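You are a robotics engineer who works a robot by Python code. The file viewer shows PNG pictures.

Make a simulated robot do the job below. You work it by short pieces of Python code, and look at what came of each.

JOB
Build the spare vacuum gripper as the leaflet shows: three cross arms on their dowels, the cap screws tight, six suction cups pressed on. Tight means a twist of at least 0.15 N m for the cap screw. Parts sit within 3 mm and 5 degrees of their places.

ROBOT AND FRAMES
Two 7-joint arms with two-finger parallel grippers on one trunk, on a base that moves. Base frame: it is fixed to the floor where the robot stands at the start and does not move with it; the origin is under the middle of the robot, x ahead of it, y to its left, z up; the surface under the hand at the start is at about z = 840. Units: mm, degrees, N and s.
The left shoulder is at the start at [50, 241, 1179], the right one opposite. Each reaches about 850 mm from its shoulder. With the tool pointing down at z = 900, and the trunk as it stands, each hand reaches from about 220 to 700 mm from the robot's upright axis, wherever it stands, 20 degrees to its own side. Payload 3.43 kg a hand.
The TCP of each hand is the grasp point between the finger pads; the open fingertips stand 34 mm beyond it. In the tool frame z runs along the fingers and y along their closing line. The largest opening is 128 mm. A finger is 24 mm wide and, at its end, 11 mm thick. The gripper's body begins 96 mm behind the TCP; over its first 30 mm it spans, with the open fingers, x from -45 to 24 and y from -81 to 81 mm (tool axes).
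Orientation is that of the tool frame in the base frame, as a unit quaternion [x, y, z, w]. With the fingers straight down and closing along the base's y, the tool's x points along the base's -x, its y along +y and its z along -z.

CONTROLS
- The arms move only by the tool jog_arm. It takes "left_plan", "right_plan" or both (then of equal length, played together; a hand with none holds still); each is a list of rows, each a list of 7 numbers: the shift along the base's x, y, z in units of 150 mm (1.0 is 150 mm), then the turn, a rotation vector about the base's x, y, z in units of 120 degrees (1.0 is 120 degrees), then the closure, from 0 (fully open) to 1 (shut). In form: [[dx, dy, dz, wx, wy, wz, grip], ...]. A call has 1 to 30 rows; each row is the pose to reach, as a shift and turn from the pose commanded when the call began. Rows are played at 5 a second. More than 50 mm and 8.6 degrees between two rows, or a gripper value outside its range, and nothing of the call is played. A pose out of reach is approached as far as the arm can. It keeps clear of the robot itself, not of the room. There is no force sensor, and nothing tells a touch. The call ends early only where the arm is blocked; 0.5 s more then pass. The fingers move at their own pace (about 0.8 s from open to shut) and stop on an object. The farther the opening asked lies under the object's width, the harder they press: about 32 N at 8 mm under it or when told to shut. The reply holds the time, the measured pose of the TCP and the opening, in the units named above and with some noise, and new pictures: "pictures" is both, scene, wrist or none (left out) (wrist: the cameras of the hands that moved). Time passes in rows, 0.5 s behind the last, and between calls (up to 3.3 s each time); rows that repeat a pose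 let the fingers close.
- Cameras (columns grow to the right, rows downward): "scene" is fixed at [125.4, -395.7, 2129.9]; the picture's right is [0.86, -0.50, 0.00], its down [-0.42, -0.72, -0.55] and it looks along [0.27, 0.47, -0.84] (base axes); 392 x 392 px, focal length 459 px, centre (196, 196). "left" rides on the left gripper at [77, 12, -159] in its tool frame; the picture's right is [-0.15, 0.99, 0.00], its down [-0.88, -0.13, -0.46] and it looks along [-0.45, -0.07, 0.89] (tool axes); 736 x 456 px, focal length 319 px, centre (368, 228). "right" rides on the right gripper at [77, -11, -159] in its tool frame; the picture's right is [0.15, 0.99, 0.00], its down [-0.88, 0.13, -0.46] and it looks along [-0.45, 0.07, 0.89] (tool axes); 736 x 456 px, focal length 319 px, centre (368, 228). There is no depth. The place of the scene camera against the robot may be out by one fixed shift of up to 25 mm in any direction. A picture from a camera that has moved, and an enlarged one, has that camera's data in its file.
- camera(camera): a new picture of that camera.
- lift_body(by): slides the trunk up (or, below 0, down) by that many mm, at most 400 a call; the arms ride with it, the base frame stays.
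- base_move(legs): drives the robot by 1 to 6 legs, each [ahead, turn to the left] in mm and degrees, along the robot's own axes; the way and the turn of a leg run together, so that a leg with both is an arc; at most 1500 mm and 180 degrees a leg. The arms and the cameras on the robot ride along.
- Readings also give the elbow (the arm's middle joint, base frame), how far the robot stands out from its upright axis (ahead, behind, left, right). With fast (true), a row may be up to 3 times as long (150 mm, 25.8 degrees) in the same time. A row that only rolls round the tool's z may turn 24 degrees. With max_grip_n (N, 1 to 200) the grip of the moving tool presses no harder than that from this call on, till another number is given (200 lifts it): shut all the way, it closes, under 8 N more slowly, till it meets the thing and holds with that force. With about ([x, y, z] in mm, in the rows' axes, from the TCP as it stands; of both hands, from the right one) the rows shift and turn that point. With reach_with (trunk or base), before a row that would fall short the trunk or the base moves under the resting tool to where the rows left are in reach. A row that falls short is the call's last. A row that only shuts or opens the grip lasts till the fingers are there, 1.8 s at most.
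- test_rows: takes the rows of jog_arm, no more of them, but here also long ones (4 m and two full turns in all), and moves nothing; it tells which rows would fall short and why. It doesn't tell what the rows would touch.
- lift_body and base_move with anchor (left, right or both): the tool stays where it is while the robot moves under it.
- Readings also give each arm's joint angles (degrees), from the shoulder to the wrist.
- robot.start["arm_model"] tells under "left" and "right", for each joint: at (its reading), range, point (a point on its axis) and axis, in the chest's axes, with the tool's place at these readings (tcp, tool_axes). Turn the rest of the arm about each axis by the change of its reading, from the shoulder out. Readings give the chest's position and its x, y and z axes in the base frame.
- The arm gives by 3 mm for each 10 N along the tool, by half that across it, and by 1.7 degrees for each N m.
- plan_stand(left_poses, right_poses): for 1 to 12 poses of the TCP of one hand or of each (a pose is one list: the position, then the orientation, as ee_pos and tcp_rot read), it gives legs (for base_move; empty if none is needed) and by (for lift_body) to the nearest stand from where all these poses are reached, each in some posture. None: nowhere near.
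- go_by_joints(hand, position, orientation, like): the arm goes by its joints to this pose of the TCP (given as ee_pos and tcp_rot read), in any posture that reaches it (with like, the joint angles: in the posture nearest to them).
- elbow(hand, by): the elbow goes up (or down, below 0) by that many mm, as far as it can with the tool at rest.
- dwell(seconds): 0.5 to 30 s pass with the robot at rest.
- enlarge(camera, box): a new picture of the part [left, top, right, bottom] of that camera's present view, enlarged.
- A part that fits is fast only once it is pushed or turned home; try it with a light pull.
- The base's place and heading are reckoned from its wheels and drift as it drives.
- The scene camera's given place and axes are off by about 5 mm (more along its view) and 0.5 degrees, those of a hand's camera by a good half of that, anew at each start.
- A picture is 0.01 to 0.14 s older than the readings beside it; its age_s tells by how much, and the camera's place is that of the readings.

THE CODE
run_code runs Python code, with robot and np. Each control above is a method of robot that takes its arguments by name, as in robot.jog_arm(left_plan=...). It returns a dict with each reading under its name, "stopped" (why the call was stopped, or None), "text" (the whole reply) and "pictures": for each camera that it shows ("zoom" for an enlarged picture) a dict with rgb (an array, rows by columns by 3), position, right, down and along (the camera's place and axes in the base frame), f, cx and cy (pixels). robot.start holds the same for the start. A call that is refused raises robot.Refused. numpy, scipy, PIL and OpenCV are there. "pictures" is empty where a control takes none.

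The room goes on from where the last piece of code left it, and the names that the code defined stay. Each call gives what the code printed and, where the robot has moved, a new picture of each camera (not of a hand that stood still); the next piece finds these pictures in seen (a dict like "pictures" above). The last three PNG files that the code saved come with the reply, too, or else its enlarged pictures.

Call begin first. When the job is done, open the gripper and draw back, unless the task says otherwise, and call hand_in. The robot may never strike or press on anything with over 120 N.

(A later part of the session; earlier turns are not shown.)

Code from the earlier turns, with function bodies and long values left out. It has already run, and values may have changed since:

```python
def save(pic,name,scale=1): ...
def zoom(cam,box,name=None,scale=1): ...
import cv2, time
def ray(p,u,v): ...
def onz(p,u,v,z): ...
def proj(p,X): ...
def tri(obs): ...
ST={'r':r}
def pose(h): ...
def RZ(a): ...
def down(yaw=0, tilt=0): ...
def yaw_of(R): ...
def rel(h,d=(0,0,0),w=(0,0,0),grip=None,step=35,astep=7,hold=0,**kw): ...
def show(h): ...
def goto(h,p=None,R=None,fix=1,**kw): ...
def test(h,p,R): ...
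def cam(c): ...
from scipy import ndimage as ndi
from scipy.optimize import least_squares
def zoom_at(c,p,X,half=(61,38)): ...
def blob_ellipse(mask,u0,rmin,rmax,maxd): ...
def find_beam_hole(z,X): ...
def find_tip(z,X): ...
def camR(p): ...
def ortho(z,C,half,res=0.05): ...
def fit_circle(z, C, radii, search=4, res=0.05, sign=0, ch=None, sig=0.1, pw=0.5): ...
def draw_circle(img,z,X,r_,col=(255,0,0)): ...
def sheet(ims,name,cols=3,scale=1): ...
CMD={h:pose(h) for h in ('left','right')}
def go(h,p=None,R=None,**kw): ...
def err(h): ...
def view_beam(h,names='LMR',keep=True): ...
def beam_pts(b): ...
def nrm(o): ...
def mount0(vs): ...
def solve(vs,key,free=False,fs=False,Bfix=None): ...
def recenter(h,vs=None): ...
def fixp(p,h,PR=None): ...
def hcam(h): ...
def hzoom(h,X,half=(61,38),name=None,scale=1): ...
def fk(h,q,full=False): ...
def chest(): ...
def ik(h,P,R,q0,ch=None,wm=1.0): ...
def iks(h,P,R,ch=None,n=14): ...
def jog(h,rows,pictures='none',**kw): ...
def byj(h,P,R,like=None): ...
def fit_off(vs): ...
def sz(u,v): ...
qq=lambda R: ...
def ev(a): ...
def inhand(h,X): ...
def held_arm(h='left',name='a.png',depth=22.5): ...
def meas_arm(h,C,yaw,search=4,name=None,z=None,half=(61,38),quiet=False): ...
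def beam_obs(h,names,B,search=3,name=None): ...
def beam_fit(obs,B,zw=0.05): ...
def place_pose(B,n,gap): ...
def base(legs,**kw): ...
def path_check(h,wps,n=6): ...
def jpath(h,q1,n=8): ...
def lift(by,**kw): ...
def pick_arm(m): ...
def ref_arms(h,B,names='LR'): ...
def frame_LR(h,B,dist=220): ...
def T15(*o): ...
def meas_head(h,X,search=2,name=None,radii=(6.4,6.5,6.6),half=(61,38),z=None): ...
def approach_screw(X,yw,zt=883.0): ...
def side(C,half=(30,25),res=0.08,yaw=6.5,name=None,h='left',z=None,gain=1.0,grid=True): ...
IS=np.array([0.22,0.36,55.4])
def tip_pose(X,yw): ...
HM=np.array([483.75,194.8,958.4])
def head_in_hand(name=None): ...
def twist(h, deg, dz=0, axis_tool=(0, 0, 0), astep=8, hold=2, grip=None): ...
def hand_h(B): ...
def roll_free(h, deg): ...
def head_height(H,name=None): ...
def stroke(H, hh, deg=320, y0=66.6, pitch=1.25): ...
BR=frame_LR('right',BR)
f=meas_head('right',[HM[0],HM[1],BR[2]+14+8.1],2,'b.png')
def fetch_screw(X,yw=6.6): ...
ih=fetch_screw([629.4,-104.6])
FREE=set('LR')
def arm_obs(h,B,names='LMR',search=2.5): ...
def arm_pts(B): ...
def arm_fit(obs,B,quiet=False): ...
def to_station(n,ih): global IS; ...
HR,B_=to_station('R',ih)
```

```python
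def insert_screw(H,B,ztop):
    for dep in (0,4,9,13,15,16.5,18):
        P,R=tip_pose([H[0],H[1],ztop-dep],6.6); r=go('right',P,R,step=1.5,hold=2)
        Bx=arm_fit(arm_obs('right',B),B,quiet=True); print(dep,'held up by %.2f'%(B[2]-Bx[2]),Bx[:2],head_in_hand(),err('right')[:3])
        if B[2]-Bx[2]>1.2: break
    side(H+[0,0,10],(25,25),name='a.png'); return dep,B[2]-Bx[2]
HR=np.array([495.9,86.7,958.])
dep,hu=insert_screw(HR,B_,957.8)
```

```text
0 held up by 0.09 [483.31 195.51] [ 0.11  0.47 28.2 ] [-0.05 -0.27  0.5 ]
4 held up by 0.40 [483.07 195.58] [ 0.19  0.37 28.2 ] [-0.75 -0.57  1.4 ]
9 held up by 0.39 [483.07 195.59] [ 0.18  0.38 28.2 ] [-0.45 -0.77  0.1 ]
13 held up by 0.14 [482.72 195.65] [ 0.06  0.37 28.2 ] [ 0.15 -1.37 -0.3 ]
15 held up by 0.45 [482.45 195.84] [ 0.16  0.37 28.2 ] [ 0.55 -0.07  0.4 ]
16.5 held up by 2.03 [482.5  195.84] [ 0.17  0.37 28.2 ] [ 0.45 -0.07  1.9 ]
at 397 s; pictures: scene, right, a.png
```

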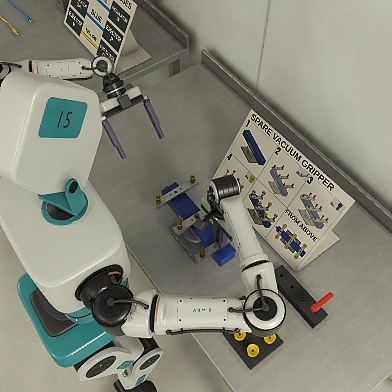

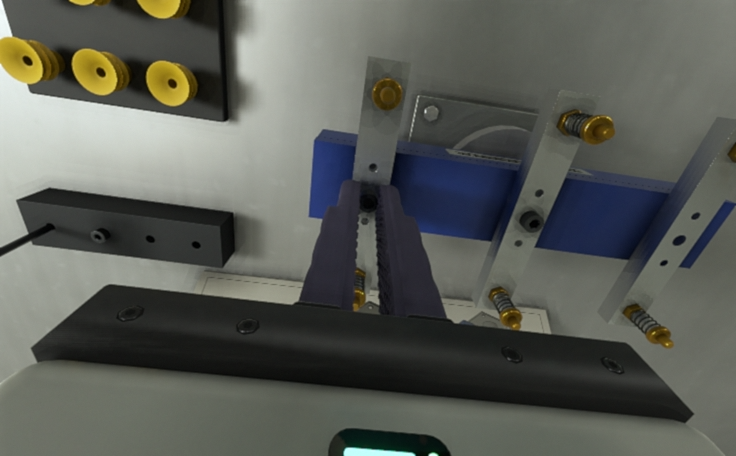

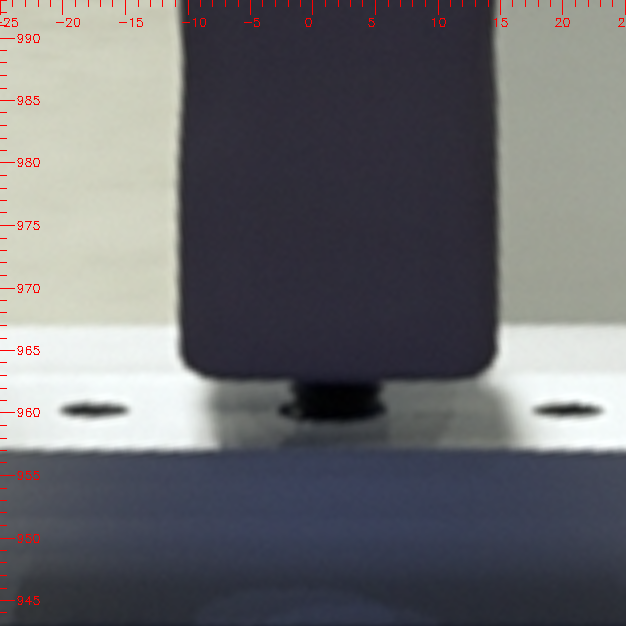

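```python
r=twist('right',260,dz=0,axis_tool=(0.17,0.37,28)); show('right'); print(err('right'))
sv=side(HR+[0,0,8],(20,14),res=0.05,name='b.png',gain=1.3)
```

```text
right [496.1  87.6 997.1] yaw 106.4 toolz [-0.002, -0.003, -1.0] w 11.3 J [103.2, 41.1, -96.1, 113.4, -79.9, 88.7, 150.3]
[-0.04  0.71  0.4  -0.18  0.14 -0.18]
at 405 s; pictures: scene, right, b.png
```

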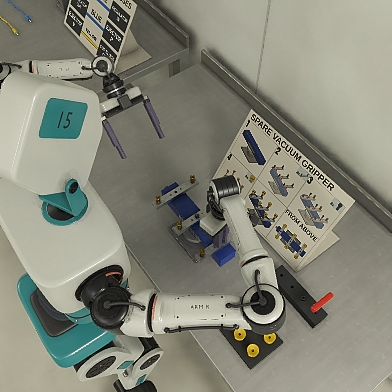

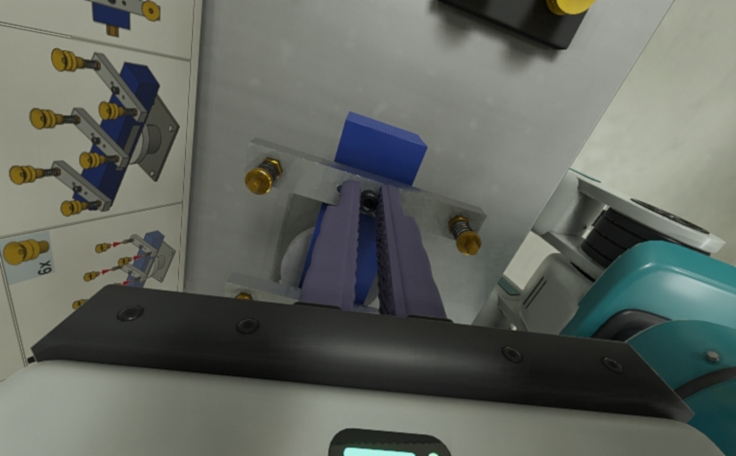

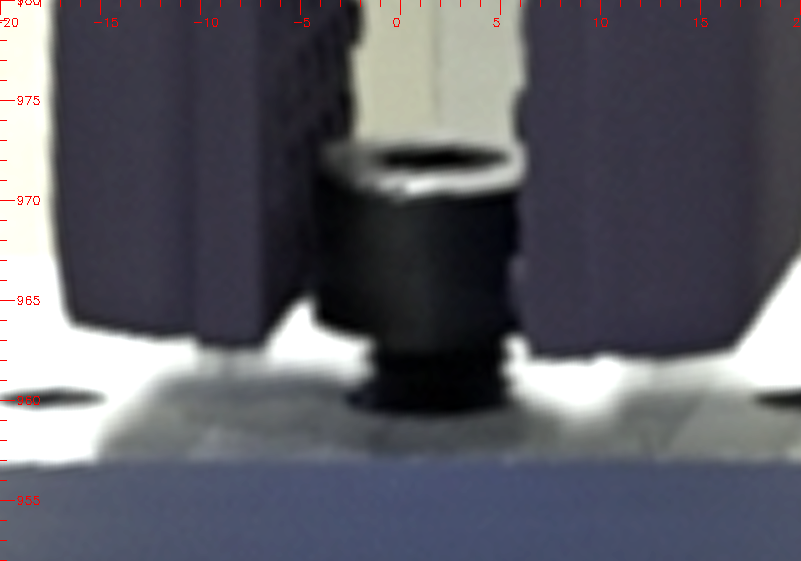

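```python
r=rel('right',grip=0.83,hold=3); print(head_height(HR))
ARMZ=957.6
for hh in (12.0,10.9,9.8):
    r=stroke(HR,hh,320,56.6)
    if r['stopped']: break
r=rel('right',[0,0,50],step=12,hold=1); print(head_height(HR,'a.png'))
roll_free('right',270); show('right'); FREE=set('L')
f=meas_head('right',[HR[0],HR[1],ARMZ+8.1],2,'b.png'); print(f['X'],f['score'])
```

```text
(np.float64(12.075000000000045), np.float64(0.22500000000000142), 109, [83, 51])
centre [ 0.79 -0.27  0.  ] 9.9
w 11.6 11.6 [ 0.04  0.34 28.2 ] [ 0.04 -0.84 -1.29  0.15  0.17 -0.11] 159.9
centre [-0.94 -0.83  0.  ] 9.7
w 12.1 12.1 [-0.15  0.29 28.2 ] [ 0.43  0.62  0.51 -0.08 -0.09 -0.28] 160.5
centre [0.61 0.03 0.  ] 9.7
w 11.8 11.8 [-0.04  0.36 28.2 ] [-0.56 -0.43  0.71 -0.26  0.23 -0.03] 160.5
(np.float64(8.675000000000068), np.float64(0.17500000000000426), 114, [136, 137])
right [ 497.8   85.9 1043.6] yaw 6.7 toolz [0.0, -0.002, -1.0] w 21.9 J [95.4, 40.3, -79.4, 111.6, -80.8, 101.5, -108.9]
[496.72  86.62 965.7 ] 11.289112
at 460 s; pictures: scene, right, a.png, b.png
```

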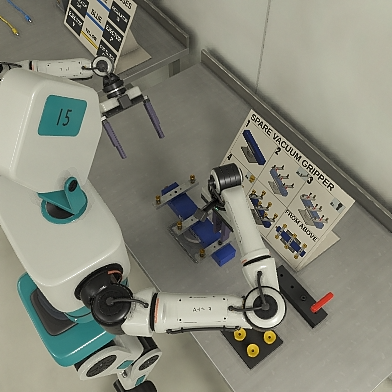

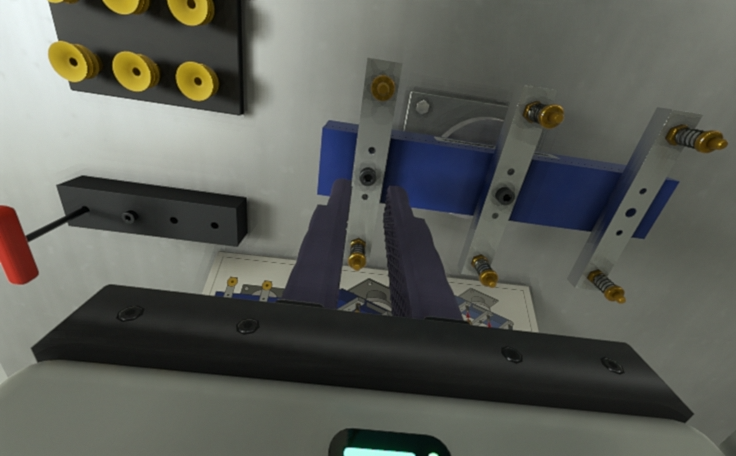

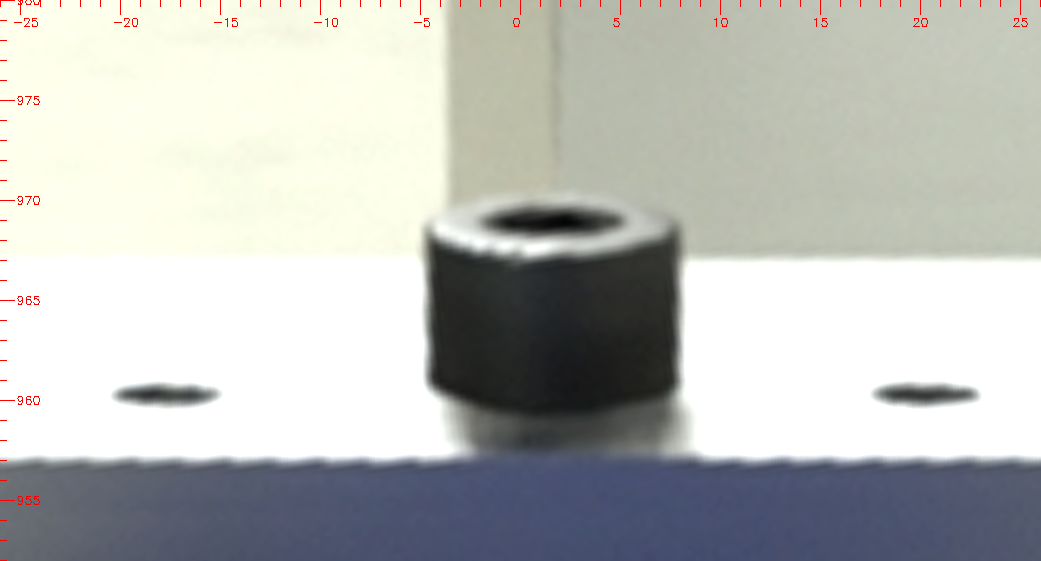

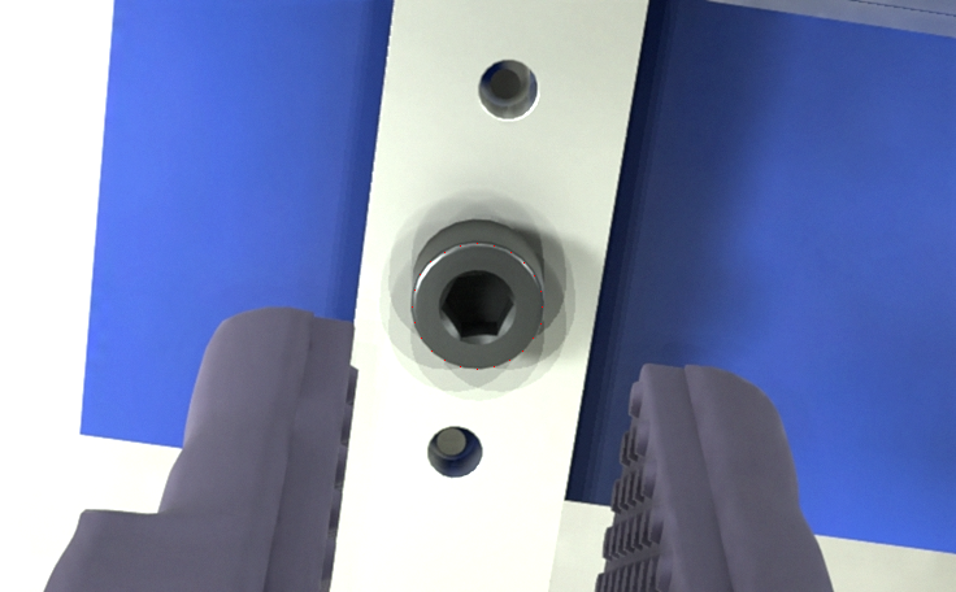

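```python
ih=fetch_screw([635.0,-149.0],-83.4); show('right')
path_check('right',[((600,-100,1078),down(-40)),((471,304,1078),down(6.6)),((471,304,1000),down(6.6))])
```

```text
[ 635.01 -150.42  882.8 ] 9.312435
[ 634.89 -150.4   882.8 ] 8.6921835
[ 0.27 -0.16 28.2 ]
[ 0.2  -0.07 28.2 ]
w 11.9
[ 0.08  0.47 28.2 ]
right [ 634.4 -149.6  987.1] yaw -83.7 toolz [0.002, -0.004, -1.0] w 11.9 J [92.4, 57.2, -88.7, 78.7, -89.5, 93.6, -69.9]
[ 600. -100. 1078.] [ 115.   55. -105.   88.  -76.   97. -103.] 0.0 18 [ 350. -262. 1274.]
[ 471.  304. 1078.] [ 116.    1.  -98.   84.  -64.   86. -101.] 0.0 24 [ 431.    6. 1328.]
[ 471.  304. 1000.] [ 105.    1. -100.   88.  -74.   82.  -97.] 0.0 24 [ 450.    7. 1275.]
at 475 s; pictures: scene, right, a.png, b.png
```

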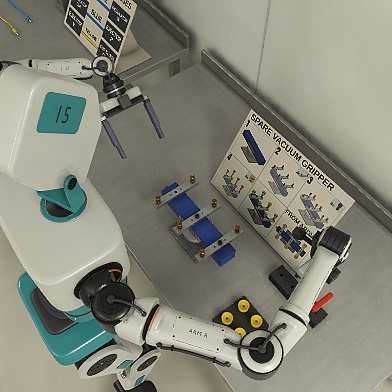

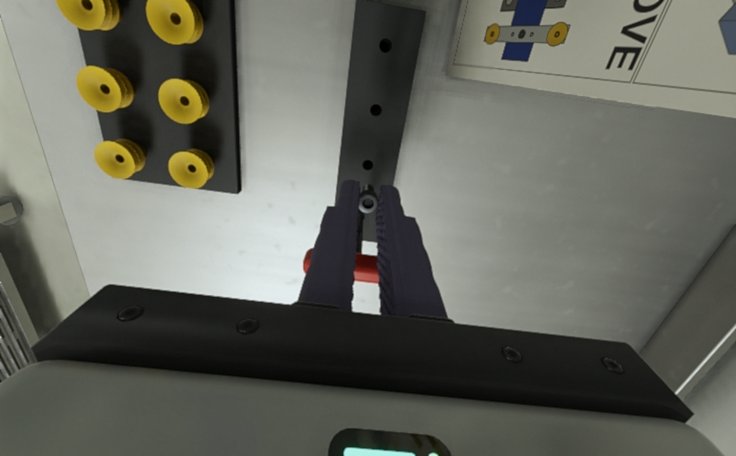

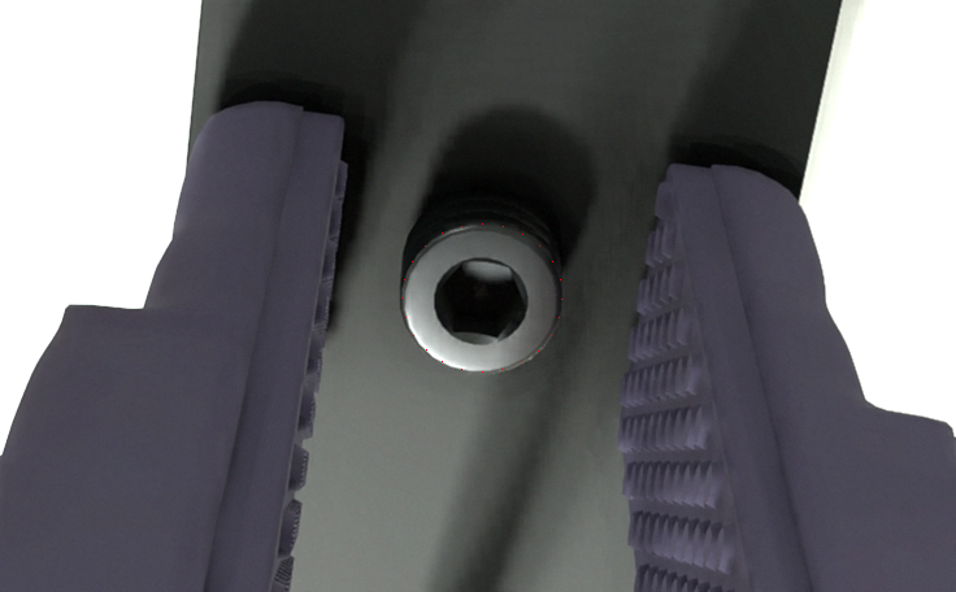

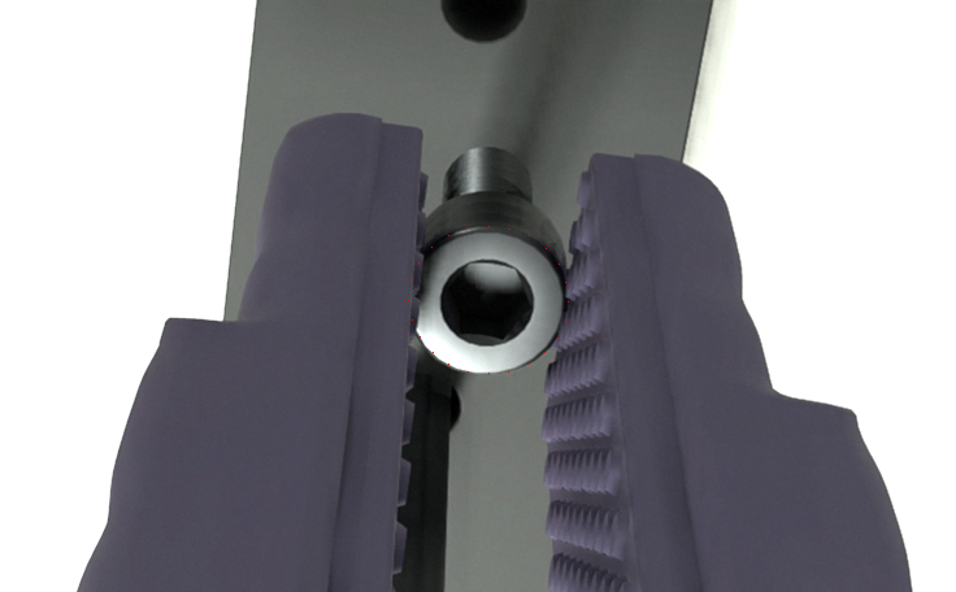

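```python
HL,B_=to_station('L',ih)
```

```text
arms [484.12 195.9  946.12   6.75] ['L-', 'L', 'M-', 'M+', 'R-', 'R+'] rms 0.186
arms [484.7  196.13 946.18   6.72] ['L-', 'M-', 'M+', 'R-', 'R+'] rms 0.195
from near dowel hole [471.7  305.33 960.18] vs [471.83 305.38 960.18]
tip [471.18 305.14 964.12] [94.7, 1.9, -85.2, 88.1, -85.6, 94.9, -94.8]
at 483 s; pictures: scene, right, a.png, b.png
```

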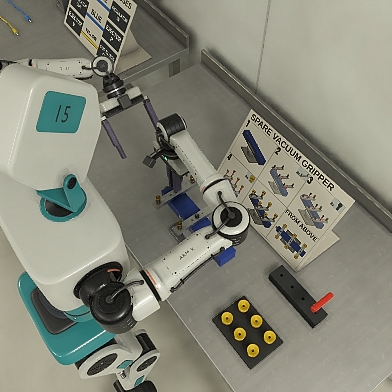

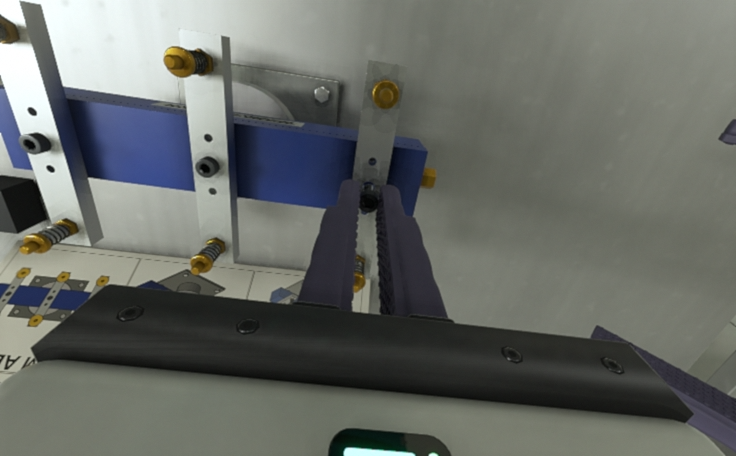

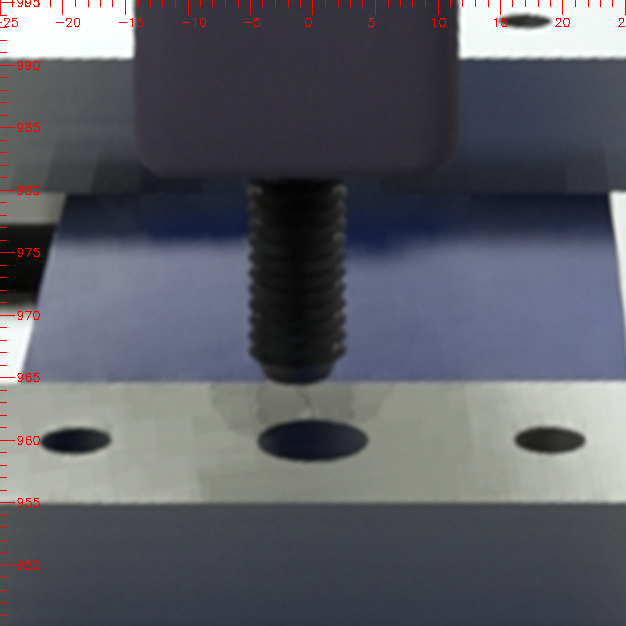

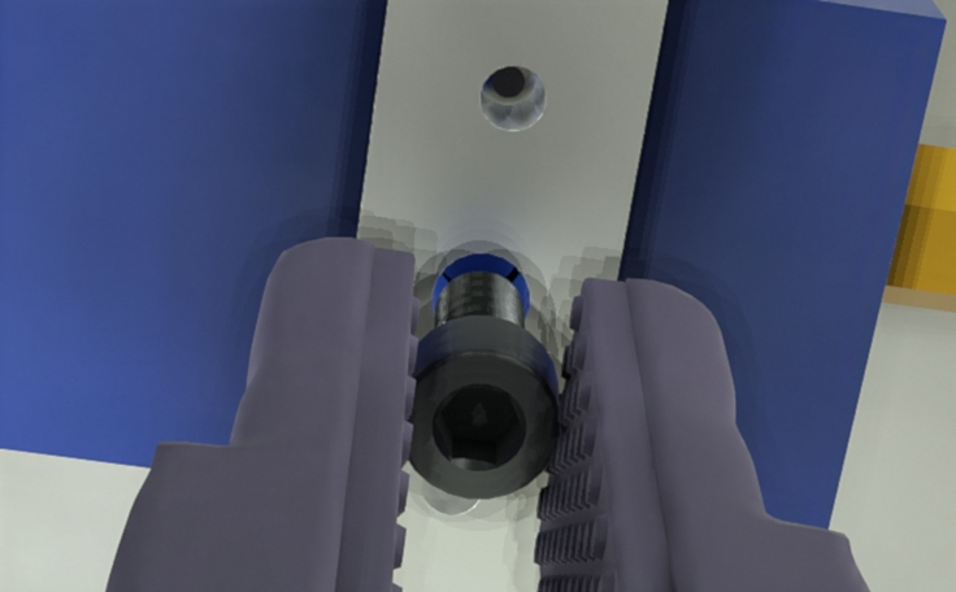

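```python
HL=np.array([472.3,305.4,958.6])
dep,hu=insert_screw(HL,B_,958.6)
if dep>=16:
    ih=head_in_hand()
    r=twist('right',260,dz=0,axis_tool=(ih[0],ih[1],28)); show('right'); print(err('right'))
    sv=side(HL+[0,0,8],(20,14),res=0.05,name='b.png',gain=1.3)
```

```text
0 held up by 0.37 [483.98 196.16] [ 0.15  0.35 28.2 ] [-0.13 -0.45  0.4 ]
4 held up by 0.28 [483.78 196.19] [ 0.13  0.34 28.2 ] [-0.53 -0.45  0.1 ]
9 held up by 0.60 [483.79 196.02] [ 0.12  0.34 28.2 ] [ 0.07 -0.65 -0.5 ]
13 held up by 0.40 [484.91 195.94] [ 0.29  0.32 28.2 ] [-0.23 -0.05 -1.6 ]
15 held up by 1.51 [484.88 195.94] [ 0.16  0.34 28.2 ] [ 0.17  0.05 -0.1 ]
at 489 s; pictures: scene, right, a.png
```

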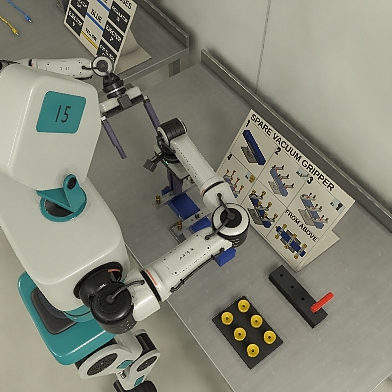

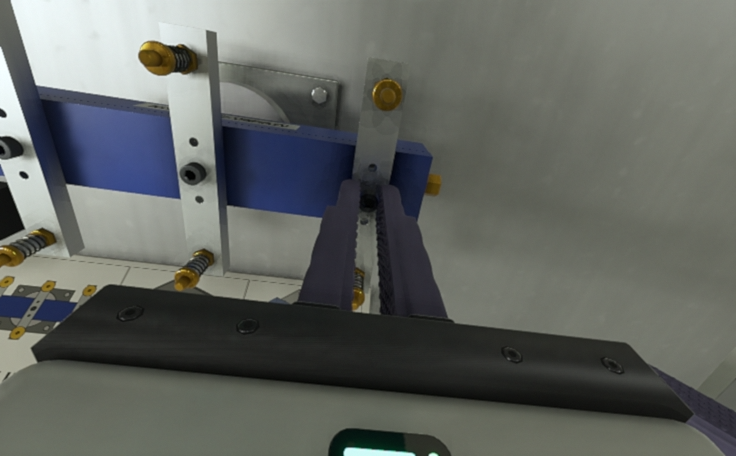

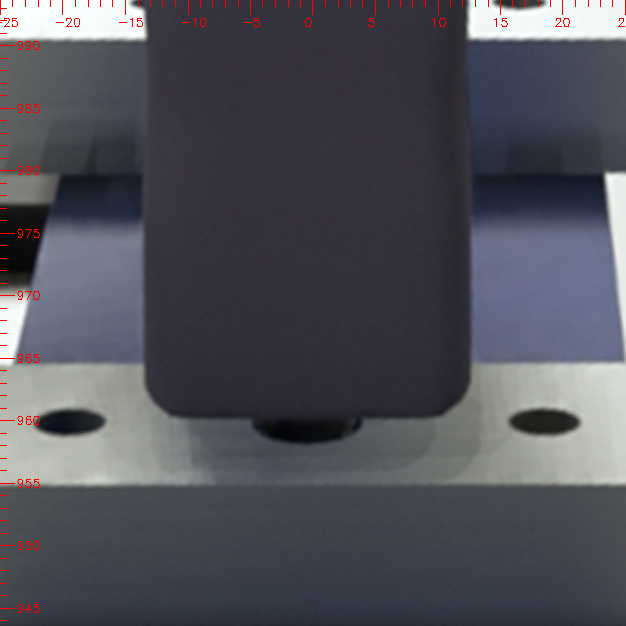

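```python
r=rel('right',[0,0,-0.8],hold=1)
r=twist('right',260,dz=0,axis_tool=(0.16,0.34,28)); show('right'); print(err('right'))
sv=side(HL+[0,0,8],(20,14),res=0.05,name='b.png',gain=1.3)
```

```text
right [471.6 304.1 998.3] yaw 106.6 toolz [-0.002, 0.001, -1.0] w 11.9 J [101.8, 1.4, -95.9, 87.8, -77.9, 84.9, 163.8]
[-0.91 -1.42  0.1   0.07  0.09 -0.02]
at 497 s; pictures: scene, right, b.png
```

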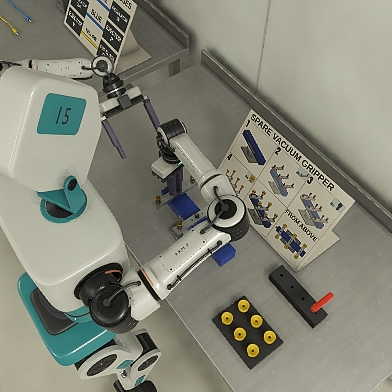

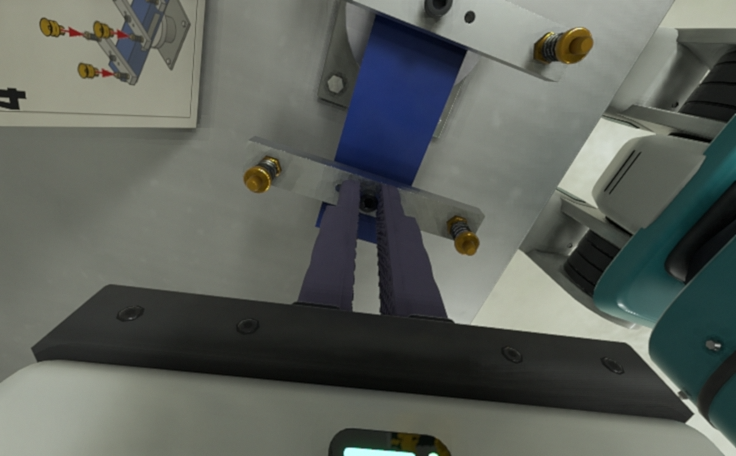

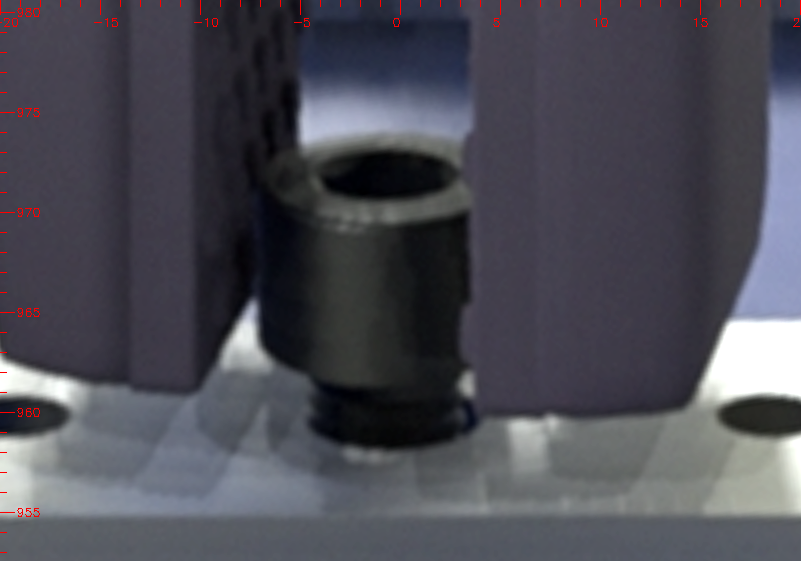

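```python
r=rel('right',grip=0.83,hold=3); print(head_height(HL))
ARMZ=958.9
for hh in (12.05,10.95,9.85):
    r=stroke(HL,hh,320,68.6)
    if r['stopped']: break
r=rel('right',[0,0,50],step=12,hold=1); print(head_height(HL,'a.png'))
roll_free('right',258); show('right'); FREE=set()
f=meas_head('right',[HL[0],HL[1],ARMZ+8.1],2,'b.png'); print(f['X'],f['score'])
```

```text
(np.float64(12.125000000000114), np.float64(-0.9500000000000117), 75, [101, 32])
centre [-1.21 -1.02  0.  ] 8.8
w 11.8 11.6 [-0.13  0.22 28.2 ] [-0.1  -1.04 -0.74 -0.16 -0.03  0.11] 161.7
centre [-0.48 -0.21  0.  ] 8.8
w 11.7 11.6 [ 0.52  0.19 28.2 ] [ 0.13 -0.87  0.76  0.16  0.03 -0.05] 162.2
centre [ 0.11 -0.37  0.  ] 8.8
w 12.3 12.3 [-0.56  0.22 28.2 ] [-0.27  0.16  0.06 -0.09  0.07 -0.05] 162.4
(np.float64(8.775000000000205), np.float64(-0.6250000000000107), 104, [192, 188])
right [ 470.4  304.1 1044.3] yaw 7.0 toolz [-0.002, -0.0, -1.0] w 22.2 J [95.1, 1.0, -80.8, 86.5, -85.3, 99.5, -95.4]
[471.13 305.04 967.  ] 7.565386
at 552 s; pictures: scene, right, a.png, b.png
```

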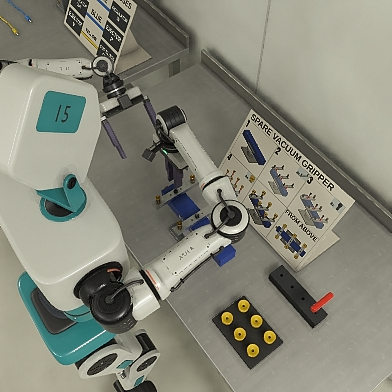

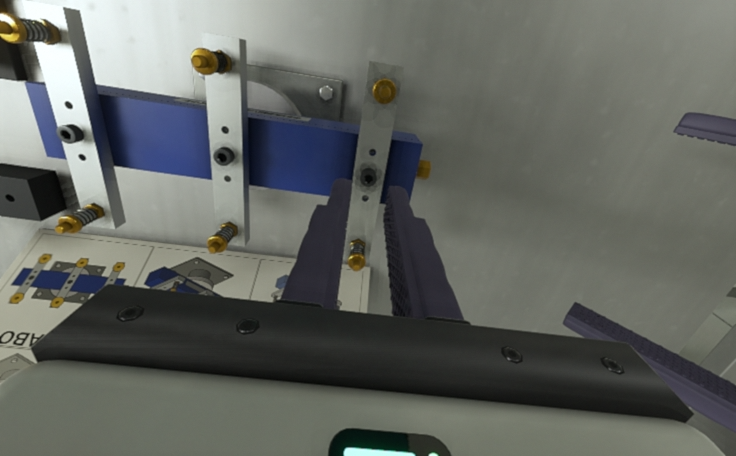

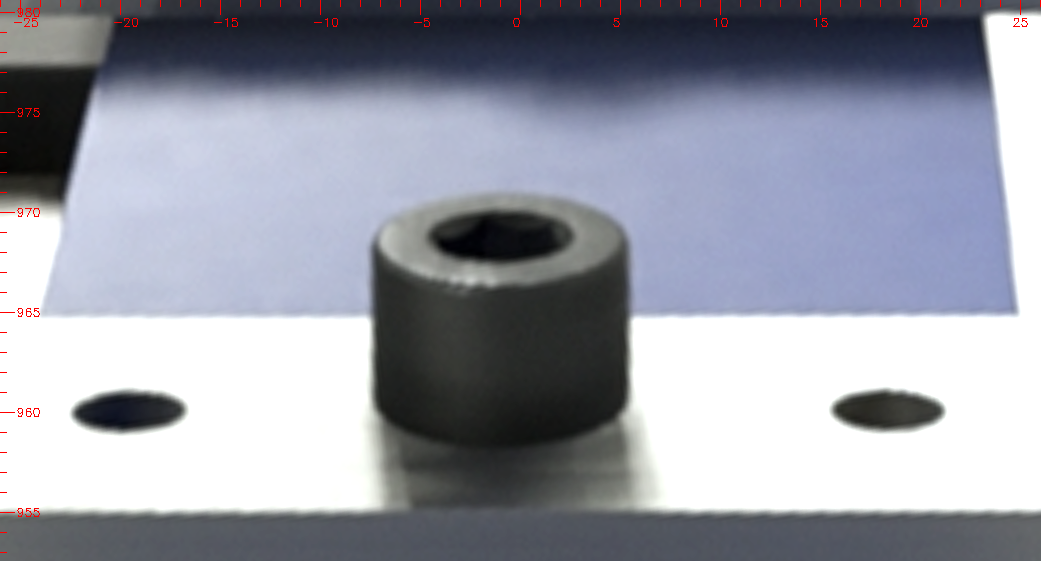

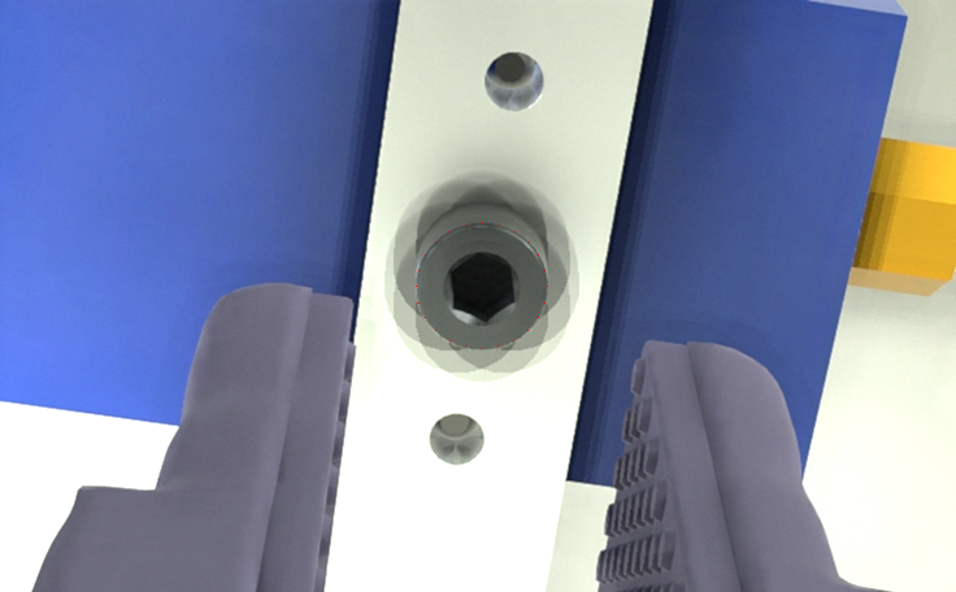

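```python
def hex_angle(z,C,af=6.2,name=None):
    im,g=ortho(z,C,8,0.04); f=cv2.GaussianBlur(im.astype(np.float32).mean(2),(0,0),1.5); n=len(g)//2
    th=np.radians(np.arange(0,360,2.)); out=[]
    for r_ in (3.15,3.25,3.35):
        v=ndi.map_coordinates(f,[n+r_*np.cos(th)/0.04,n+r_*np.sin(th)/0.04],order=1)
        v=np.log(v+3); c=np.sum((v-v.mean())*np.exp(-6j*th))/len(th); out.append(((-np.degrees(np.angle(-c))/6)%60,abs(c)))
    vis=np.clip(255*(im/im.max())**0.6,0,255).astype(np.uint8)
    return out,vis
ims=[];HEX={}
r=rel('right',[0,0,25])
for n,H in (('L',HL),('M',HM),('R',HR)):
    R=down(6.6); off=R.apply([75.6,-11.3,0]); r=go('right',[H[0]-off[0],H[1]-off[1],1065],R,step=25,hold=2)
    f=meas_head('right',[H[0],H[1],966.6],2.5); o,vis=hex_angle(f['z'],f['X']); print(n,f['X'],f['score'],np.array(o).round(2).tolist()); ims.append(vis); HEX[n]=np.mean([x[0] for x in o])
sheet(ims,'a.png',3)
```

```text
L [472.06 304.9  966.6 ] 9.787516 [[22.49, 0.33], [22.08, 0.23], [21.42, 0.1]]
M [484.89 195.21 966.6 ] 8.797816 [[52.93, 0.28], [53.18, 0.22], [53.57, 0.11]]
R [496.5   85.49 966.6 ] 11.029696 [[47.87, 0.28], [47.93, 0.21], [48.1, 0.11]]
at 557 s; pictures: scene, right, a.png
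```

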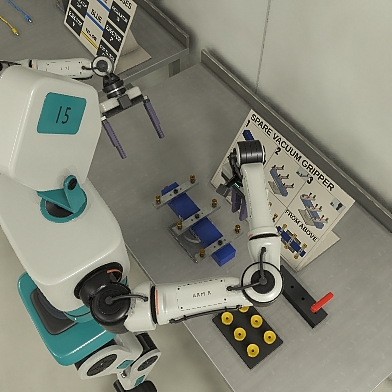

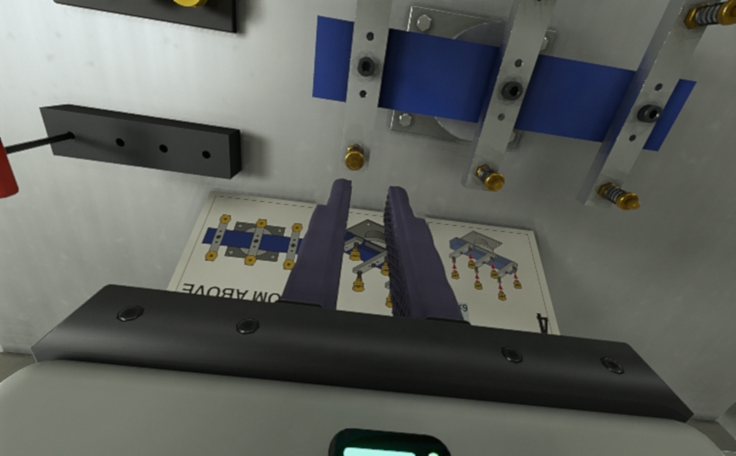

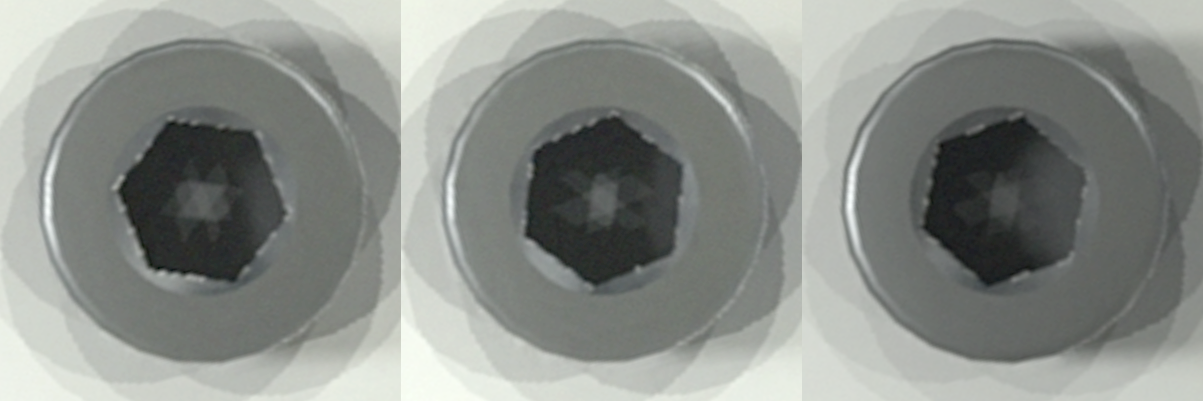

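```python
r=go('right',[600,-150,1065],down(6.6),step=25,grip=0.65)
r=go('right',[600,-160,1030],down(6.6),step=15,hold=2); zK0=hzoom('right',[641.5,-200,915],(150,93),'a.png',1.5)
r=go('right',[641.5,-200.2,1030],down(6.6),step=15)
r=go('right',[641.5,-200.2,1010],down(6.6),step=15,hold=2); show('right'); print(err('right'))
zK1=hzoom('right',[641.5,-200,955],(120,75),'b.png',1.5)
zKl=hzoom('left',[641.5,-200,920],name='c.png',scale=1.3)
```

```text
right [ 640.6 -199.  1010. ] yaw 6.7 toolz [-0.002, -0.0, -1.0] w 45.0 J [90.7, 58.5, -81.9, 71.2, -92.4, 98.4, -169.0]
[-0.9   1.2   0.   -0.01  0.11  0.05]
at 563 s; pictures: scene, right, a.png, b.png, c.png
```

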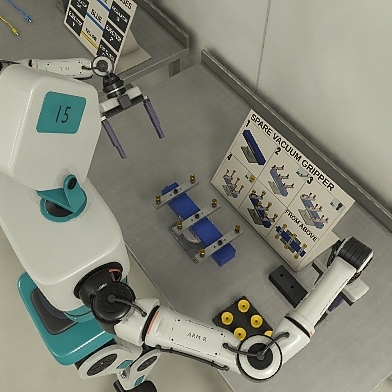

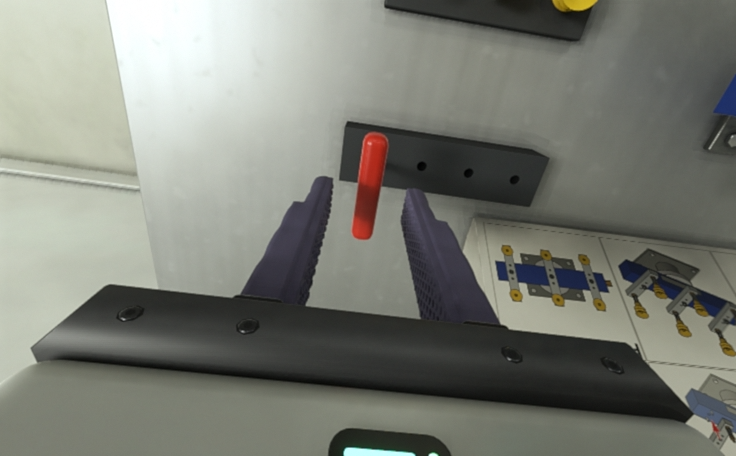

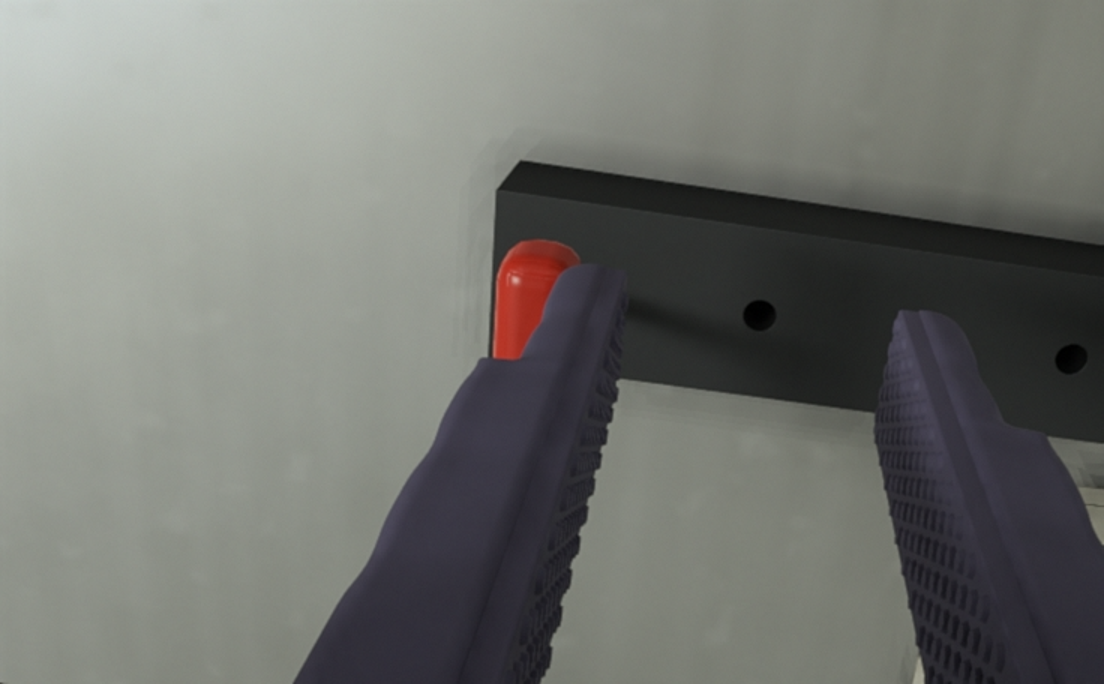

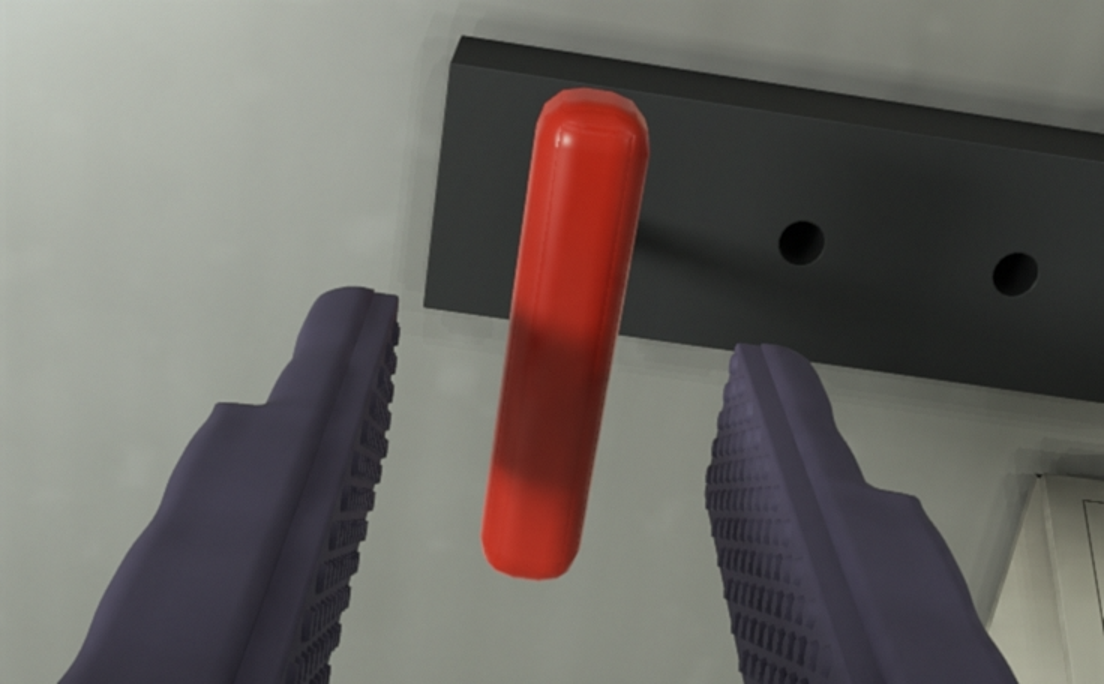

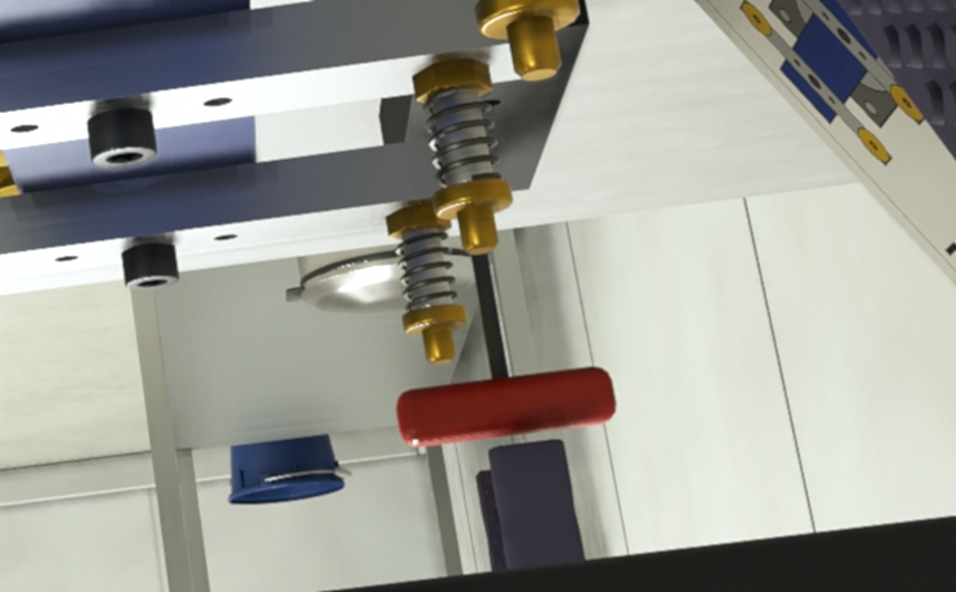

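```python
sv=side([641.5,-200.2,945],(50,45),res=0.1,name='a.png',z=zKl)
def red_mask(im): 
    f=im.astype(float); return (f[...,0]>1.8*f[...,1])&(f[...,0]>50)
def handle_fit(z,C):
    im,g=ortho(z,C,50,0.1); m=red_mask(im); rows=[i for i in range(len(g)) if abs(g[i])<27 and m[i].sum()>100]
    lo=np.array([g[np.where(m[i])[0][0]] for i in rows]);hi=np.array([g[np.where(m[i])[0][-1]] for i in rows])
    k=np.polyfit(g[rows],(lo+hi)/2,1); ii=np.where(m.any(1))[0]
    print('handle y at centre %.2f yaw %.2f width %.2f x ends'%(C[1]+k[1],np.degrees(np.arctan(k[0])),np.mean(hi-lo)*np.cos(np.arctan(k[0]))),C[0]+g[ii[0]],C[0]+g[ii[-1]])
    return C[1]+k[1],np.degrees(np.arctan(k[0]))
handle_fit(zK1,np.array([641.5,-200.2,950]))
def block_holes(h='right',guess=None):
    o=[]
    for X in (guess or [[635,-149.6,875],[629.6,-104.9,875],[624.2,-60.2,875]]):
        z=hzoom(h,X); f=fit_circle(z,np.array(X,float),[4.2,4.4,4.6],2.5,res=0.06); o.append(f); print(f['X'],f['r'],f['score'])
    return o
bh=block_holes()
```

```text
handle y at centre -199.06 yaw 6.74 width 16.10 x ends 603.7 684.9
[ 634.86 -149.75  875.  ] 4.6 8.640068
[ 629.49 -104.91  875.  ] 4.6 9.825763
[624.14 -60.08 875.  ] 4.6 9.130637
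at 563 s; pictures: a.png
```

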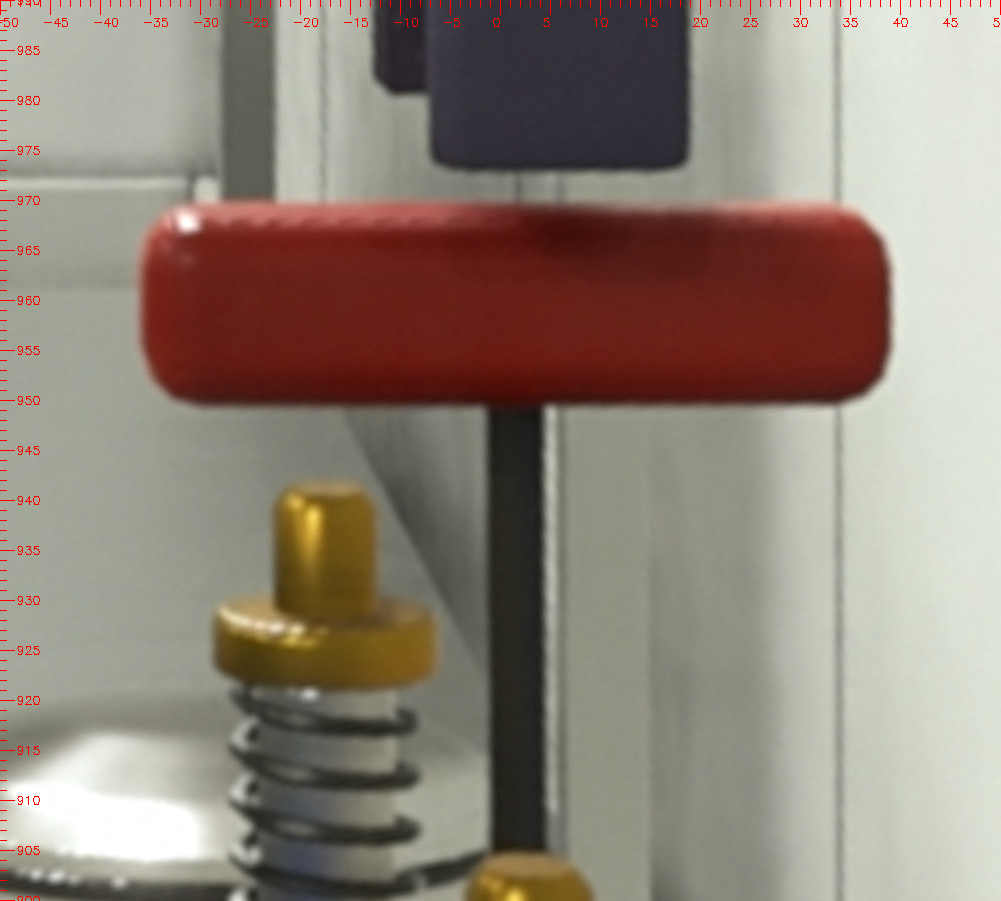

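```python
r=go('right',[640.4,-199.6,1000],down(6.7),grip=0.74)
r=go('right',[640.4,-199.6,968],down(6.7),step=10,hold=2); show('right'); print(err('right'))
zK2=hzoom('right',[640.4,-199.6,958],(120,75),'b.png',1.3); handle_fit(zK2,np.array([640.4,-199.6,958]))
sv=side([640.4,-199.6,945],(50,45),res=0.1,name='a.png')
bh0=block_holes(); KEYPOSE=(CMD['right'][0].copy(),CMD['right'][1])
```

```text
right [ 639.9 -199.9  968.2] yaw 6.7 toolz [-0.002, -0.0, -1.0] w 33.2 J [86.1, 59.4, -82.7, 72.4, -93.1, 93.2, -168.7]
[-0.5  -0.3   0.2  -0.01  0.11 -0.05]
handle y at centre -198.88 yaw 7.59 width 15.92 x ends 602.5 681.9
[ 635.13 -148.58  875.  ] 4.6 9.337417
[ 629.69 -103.75  875.  ] 4.6 10.218713
[624.27 -58.94 875.  ] 4.6 9.623097
at 565 s; pictures: scene, right, b.png, a.png
```

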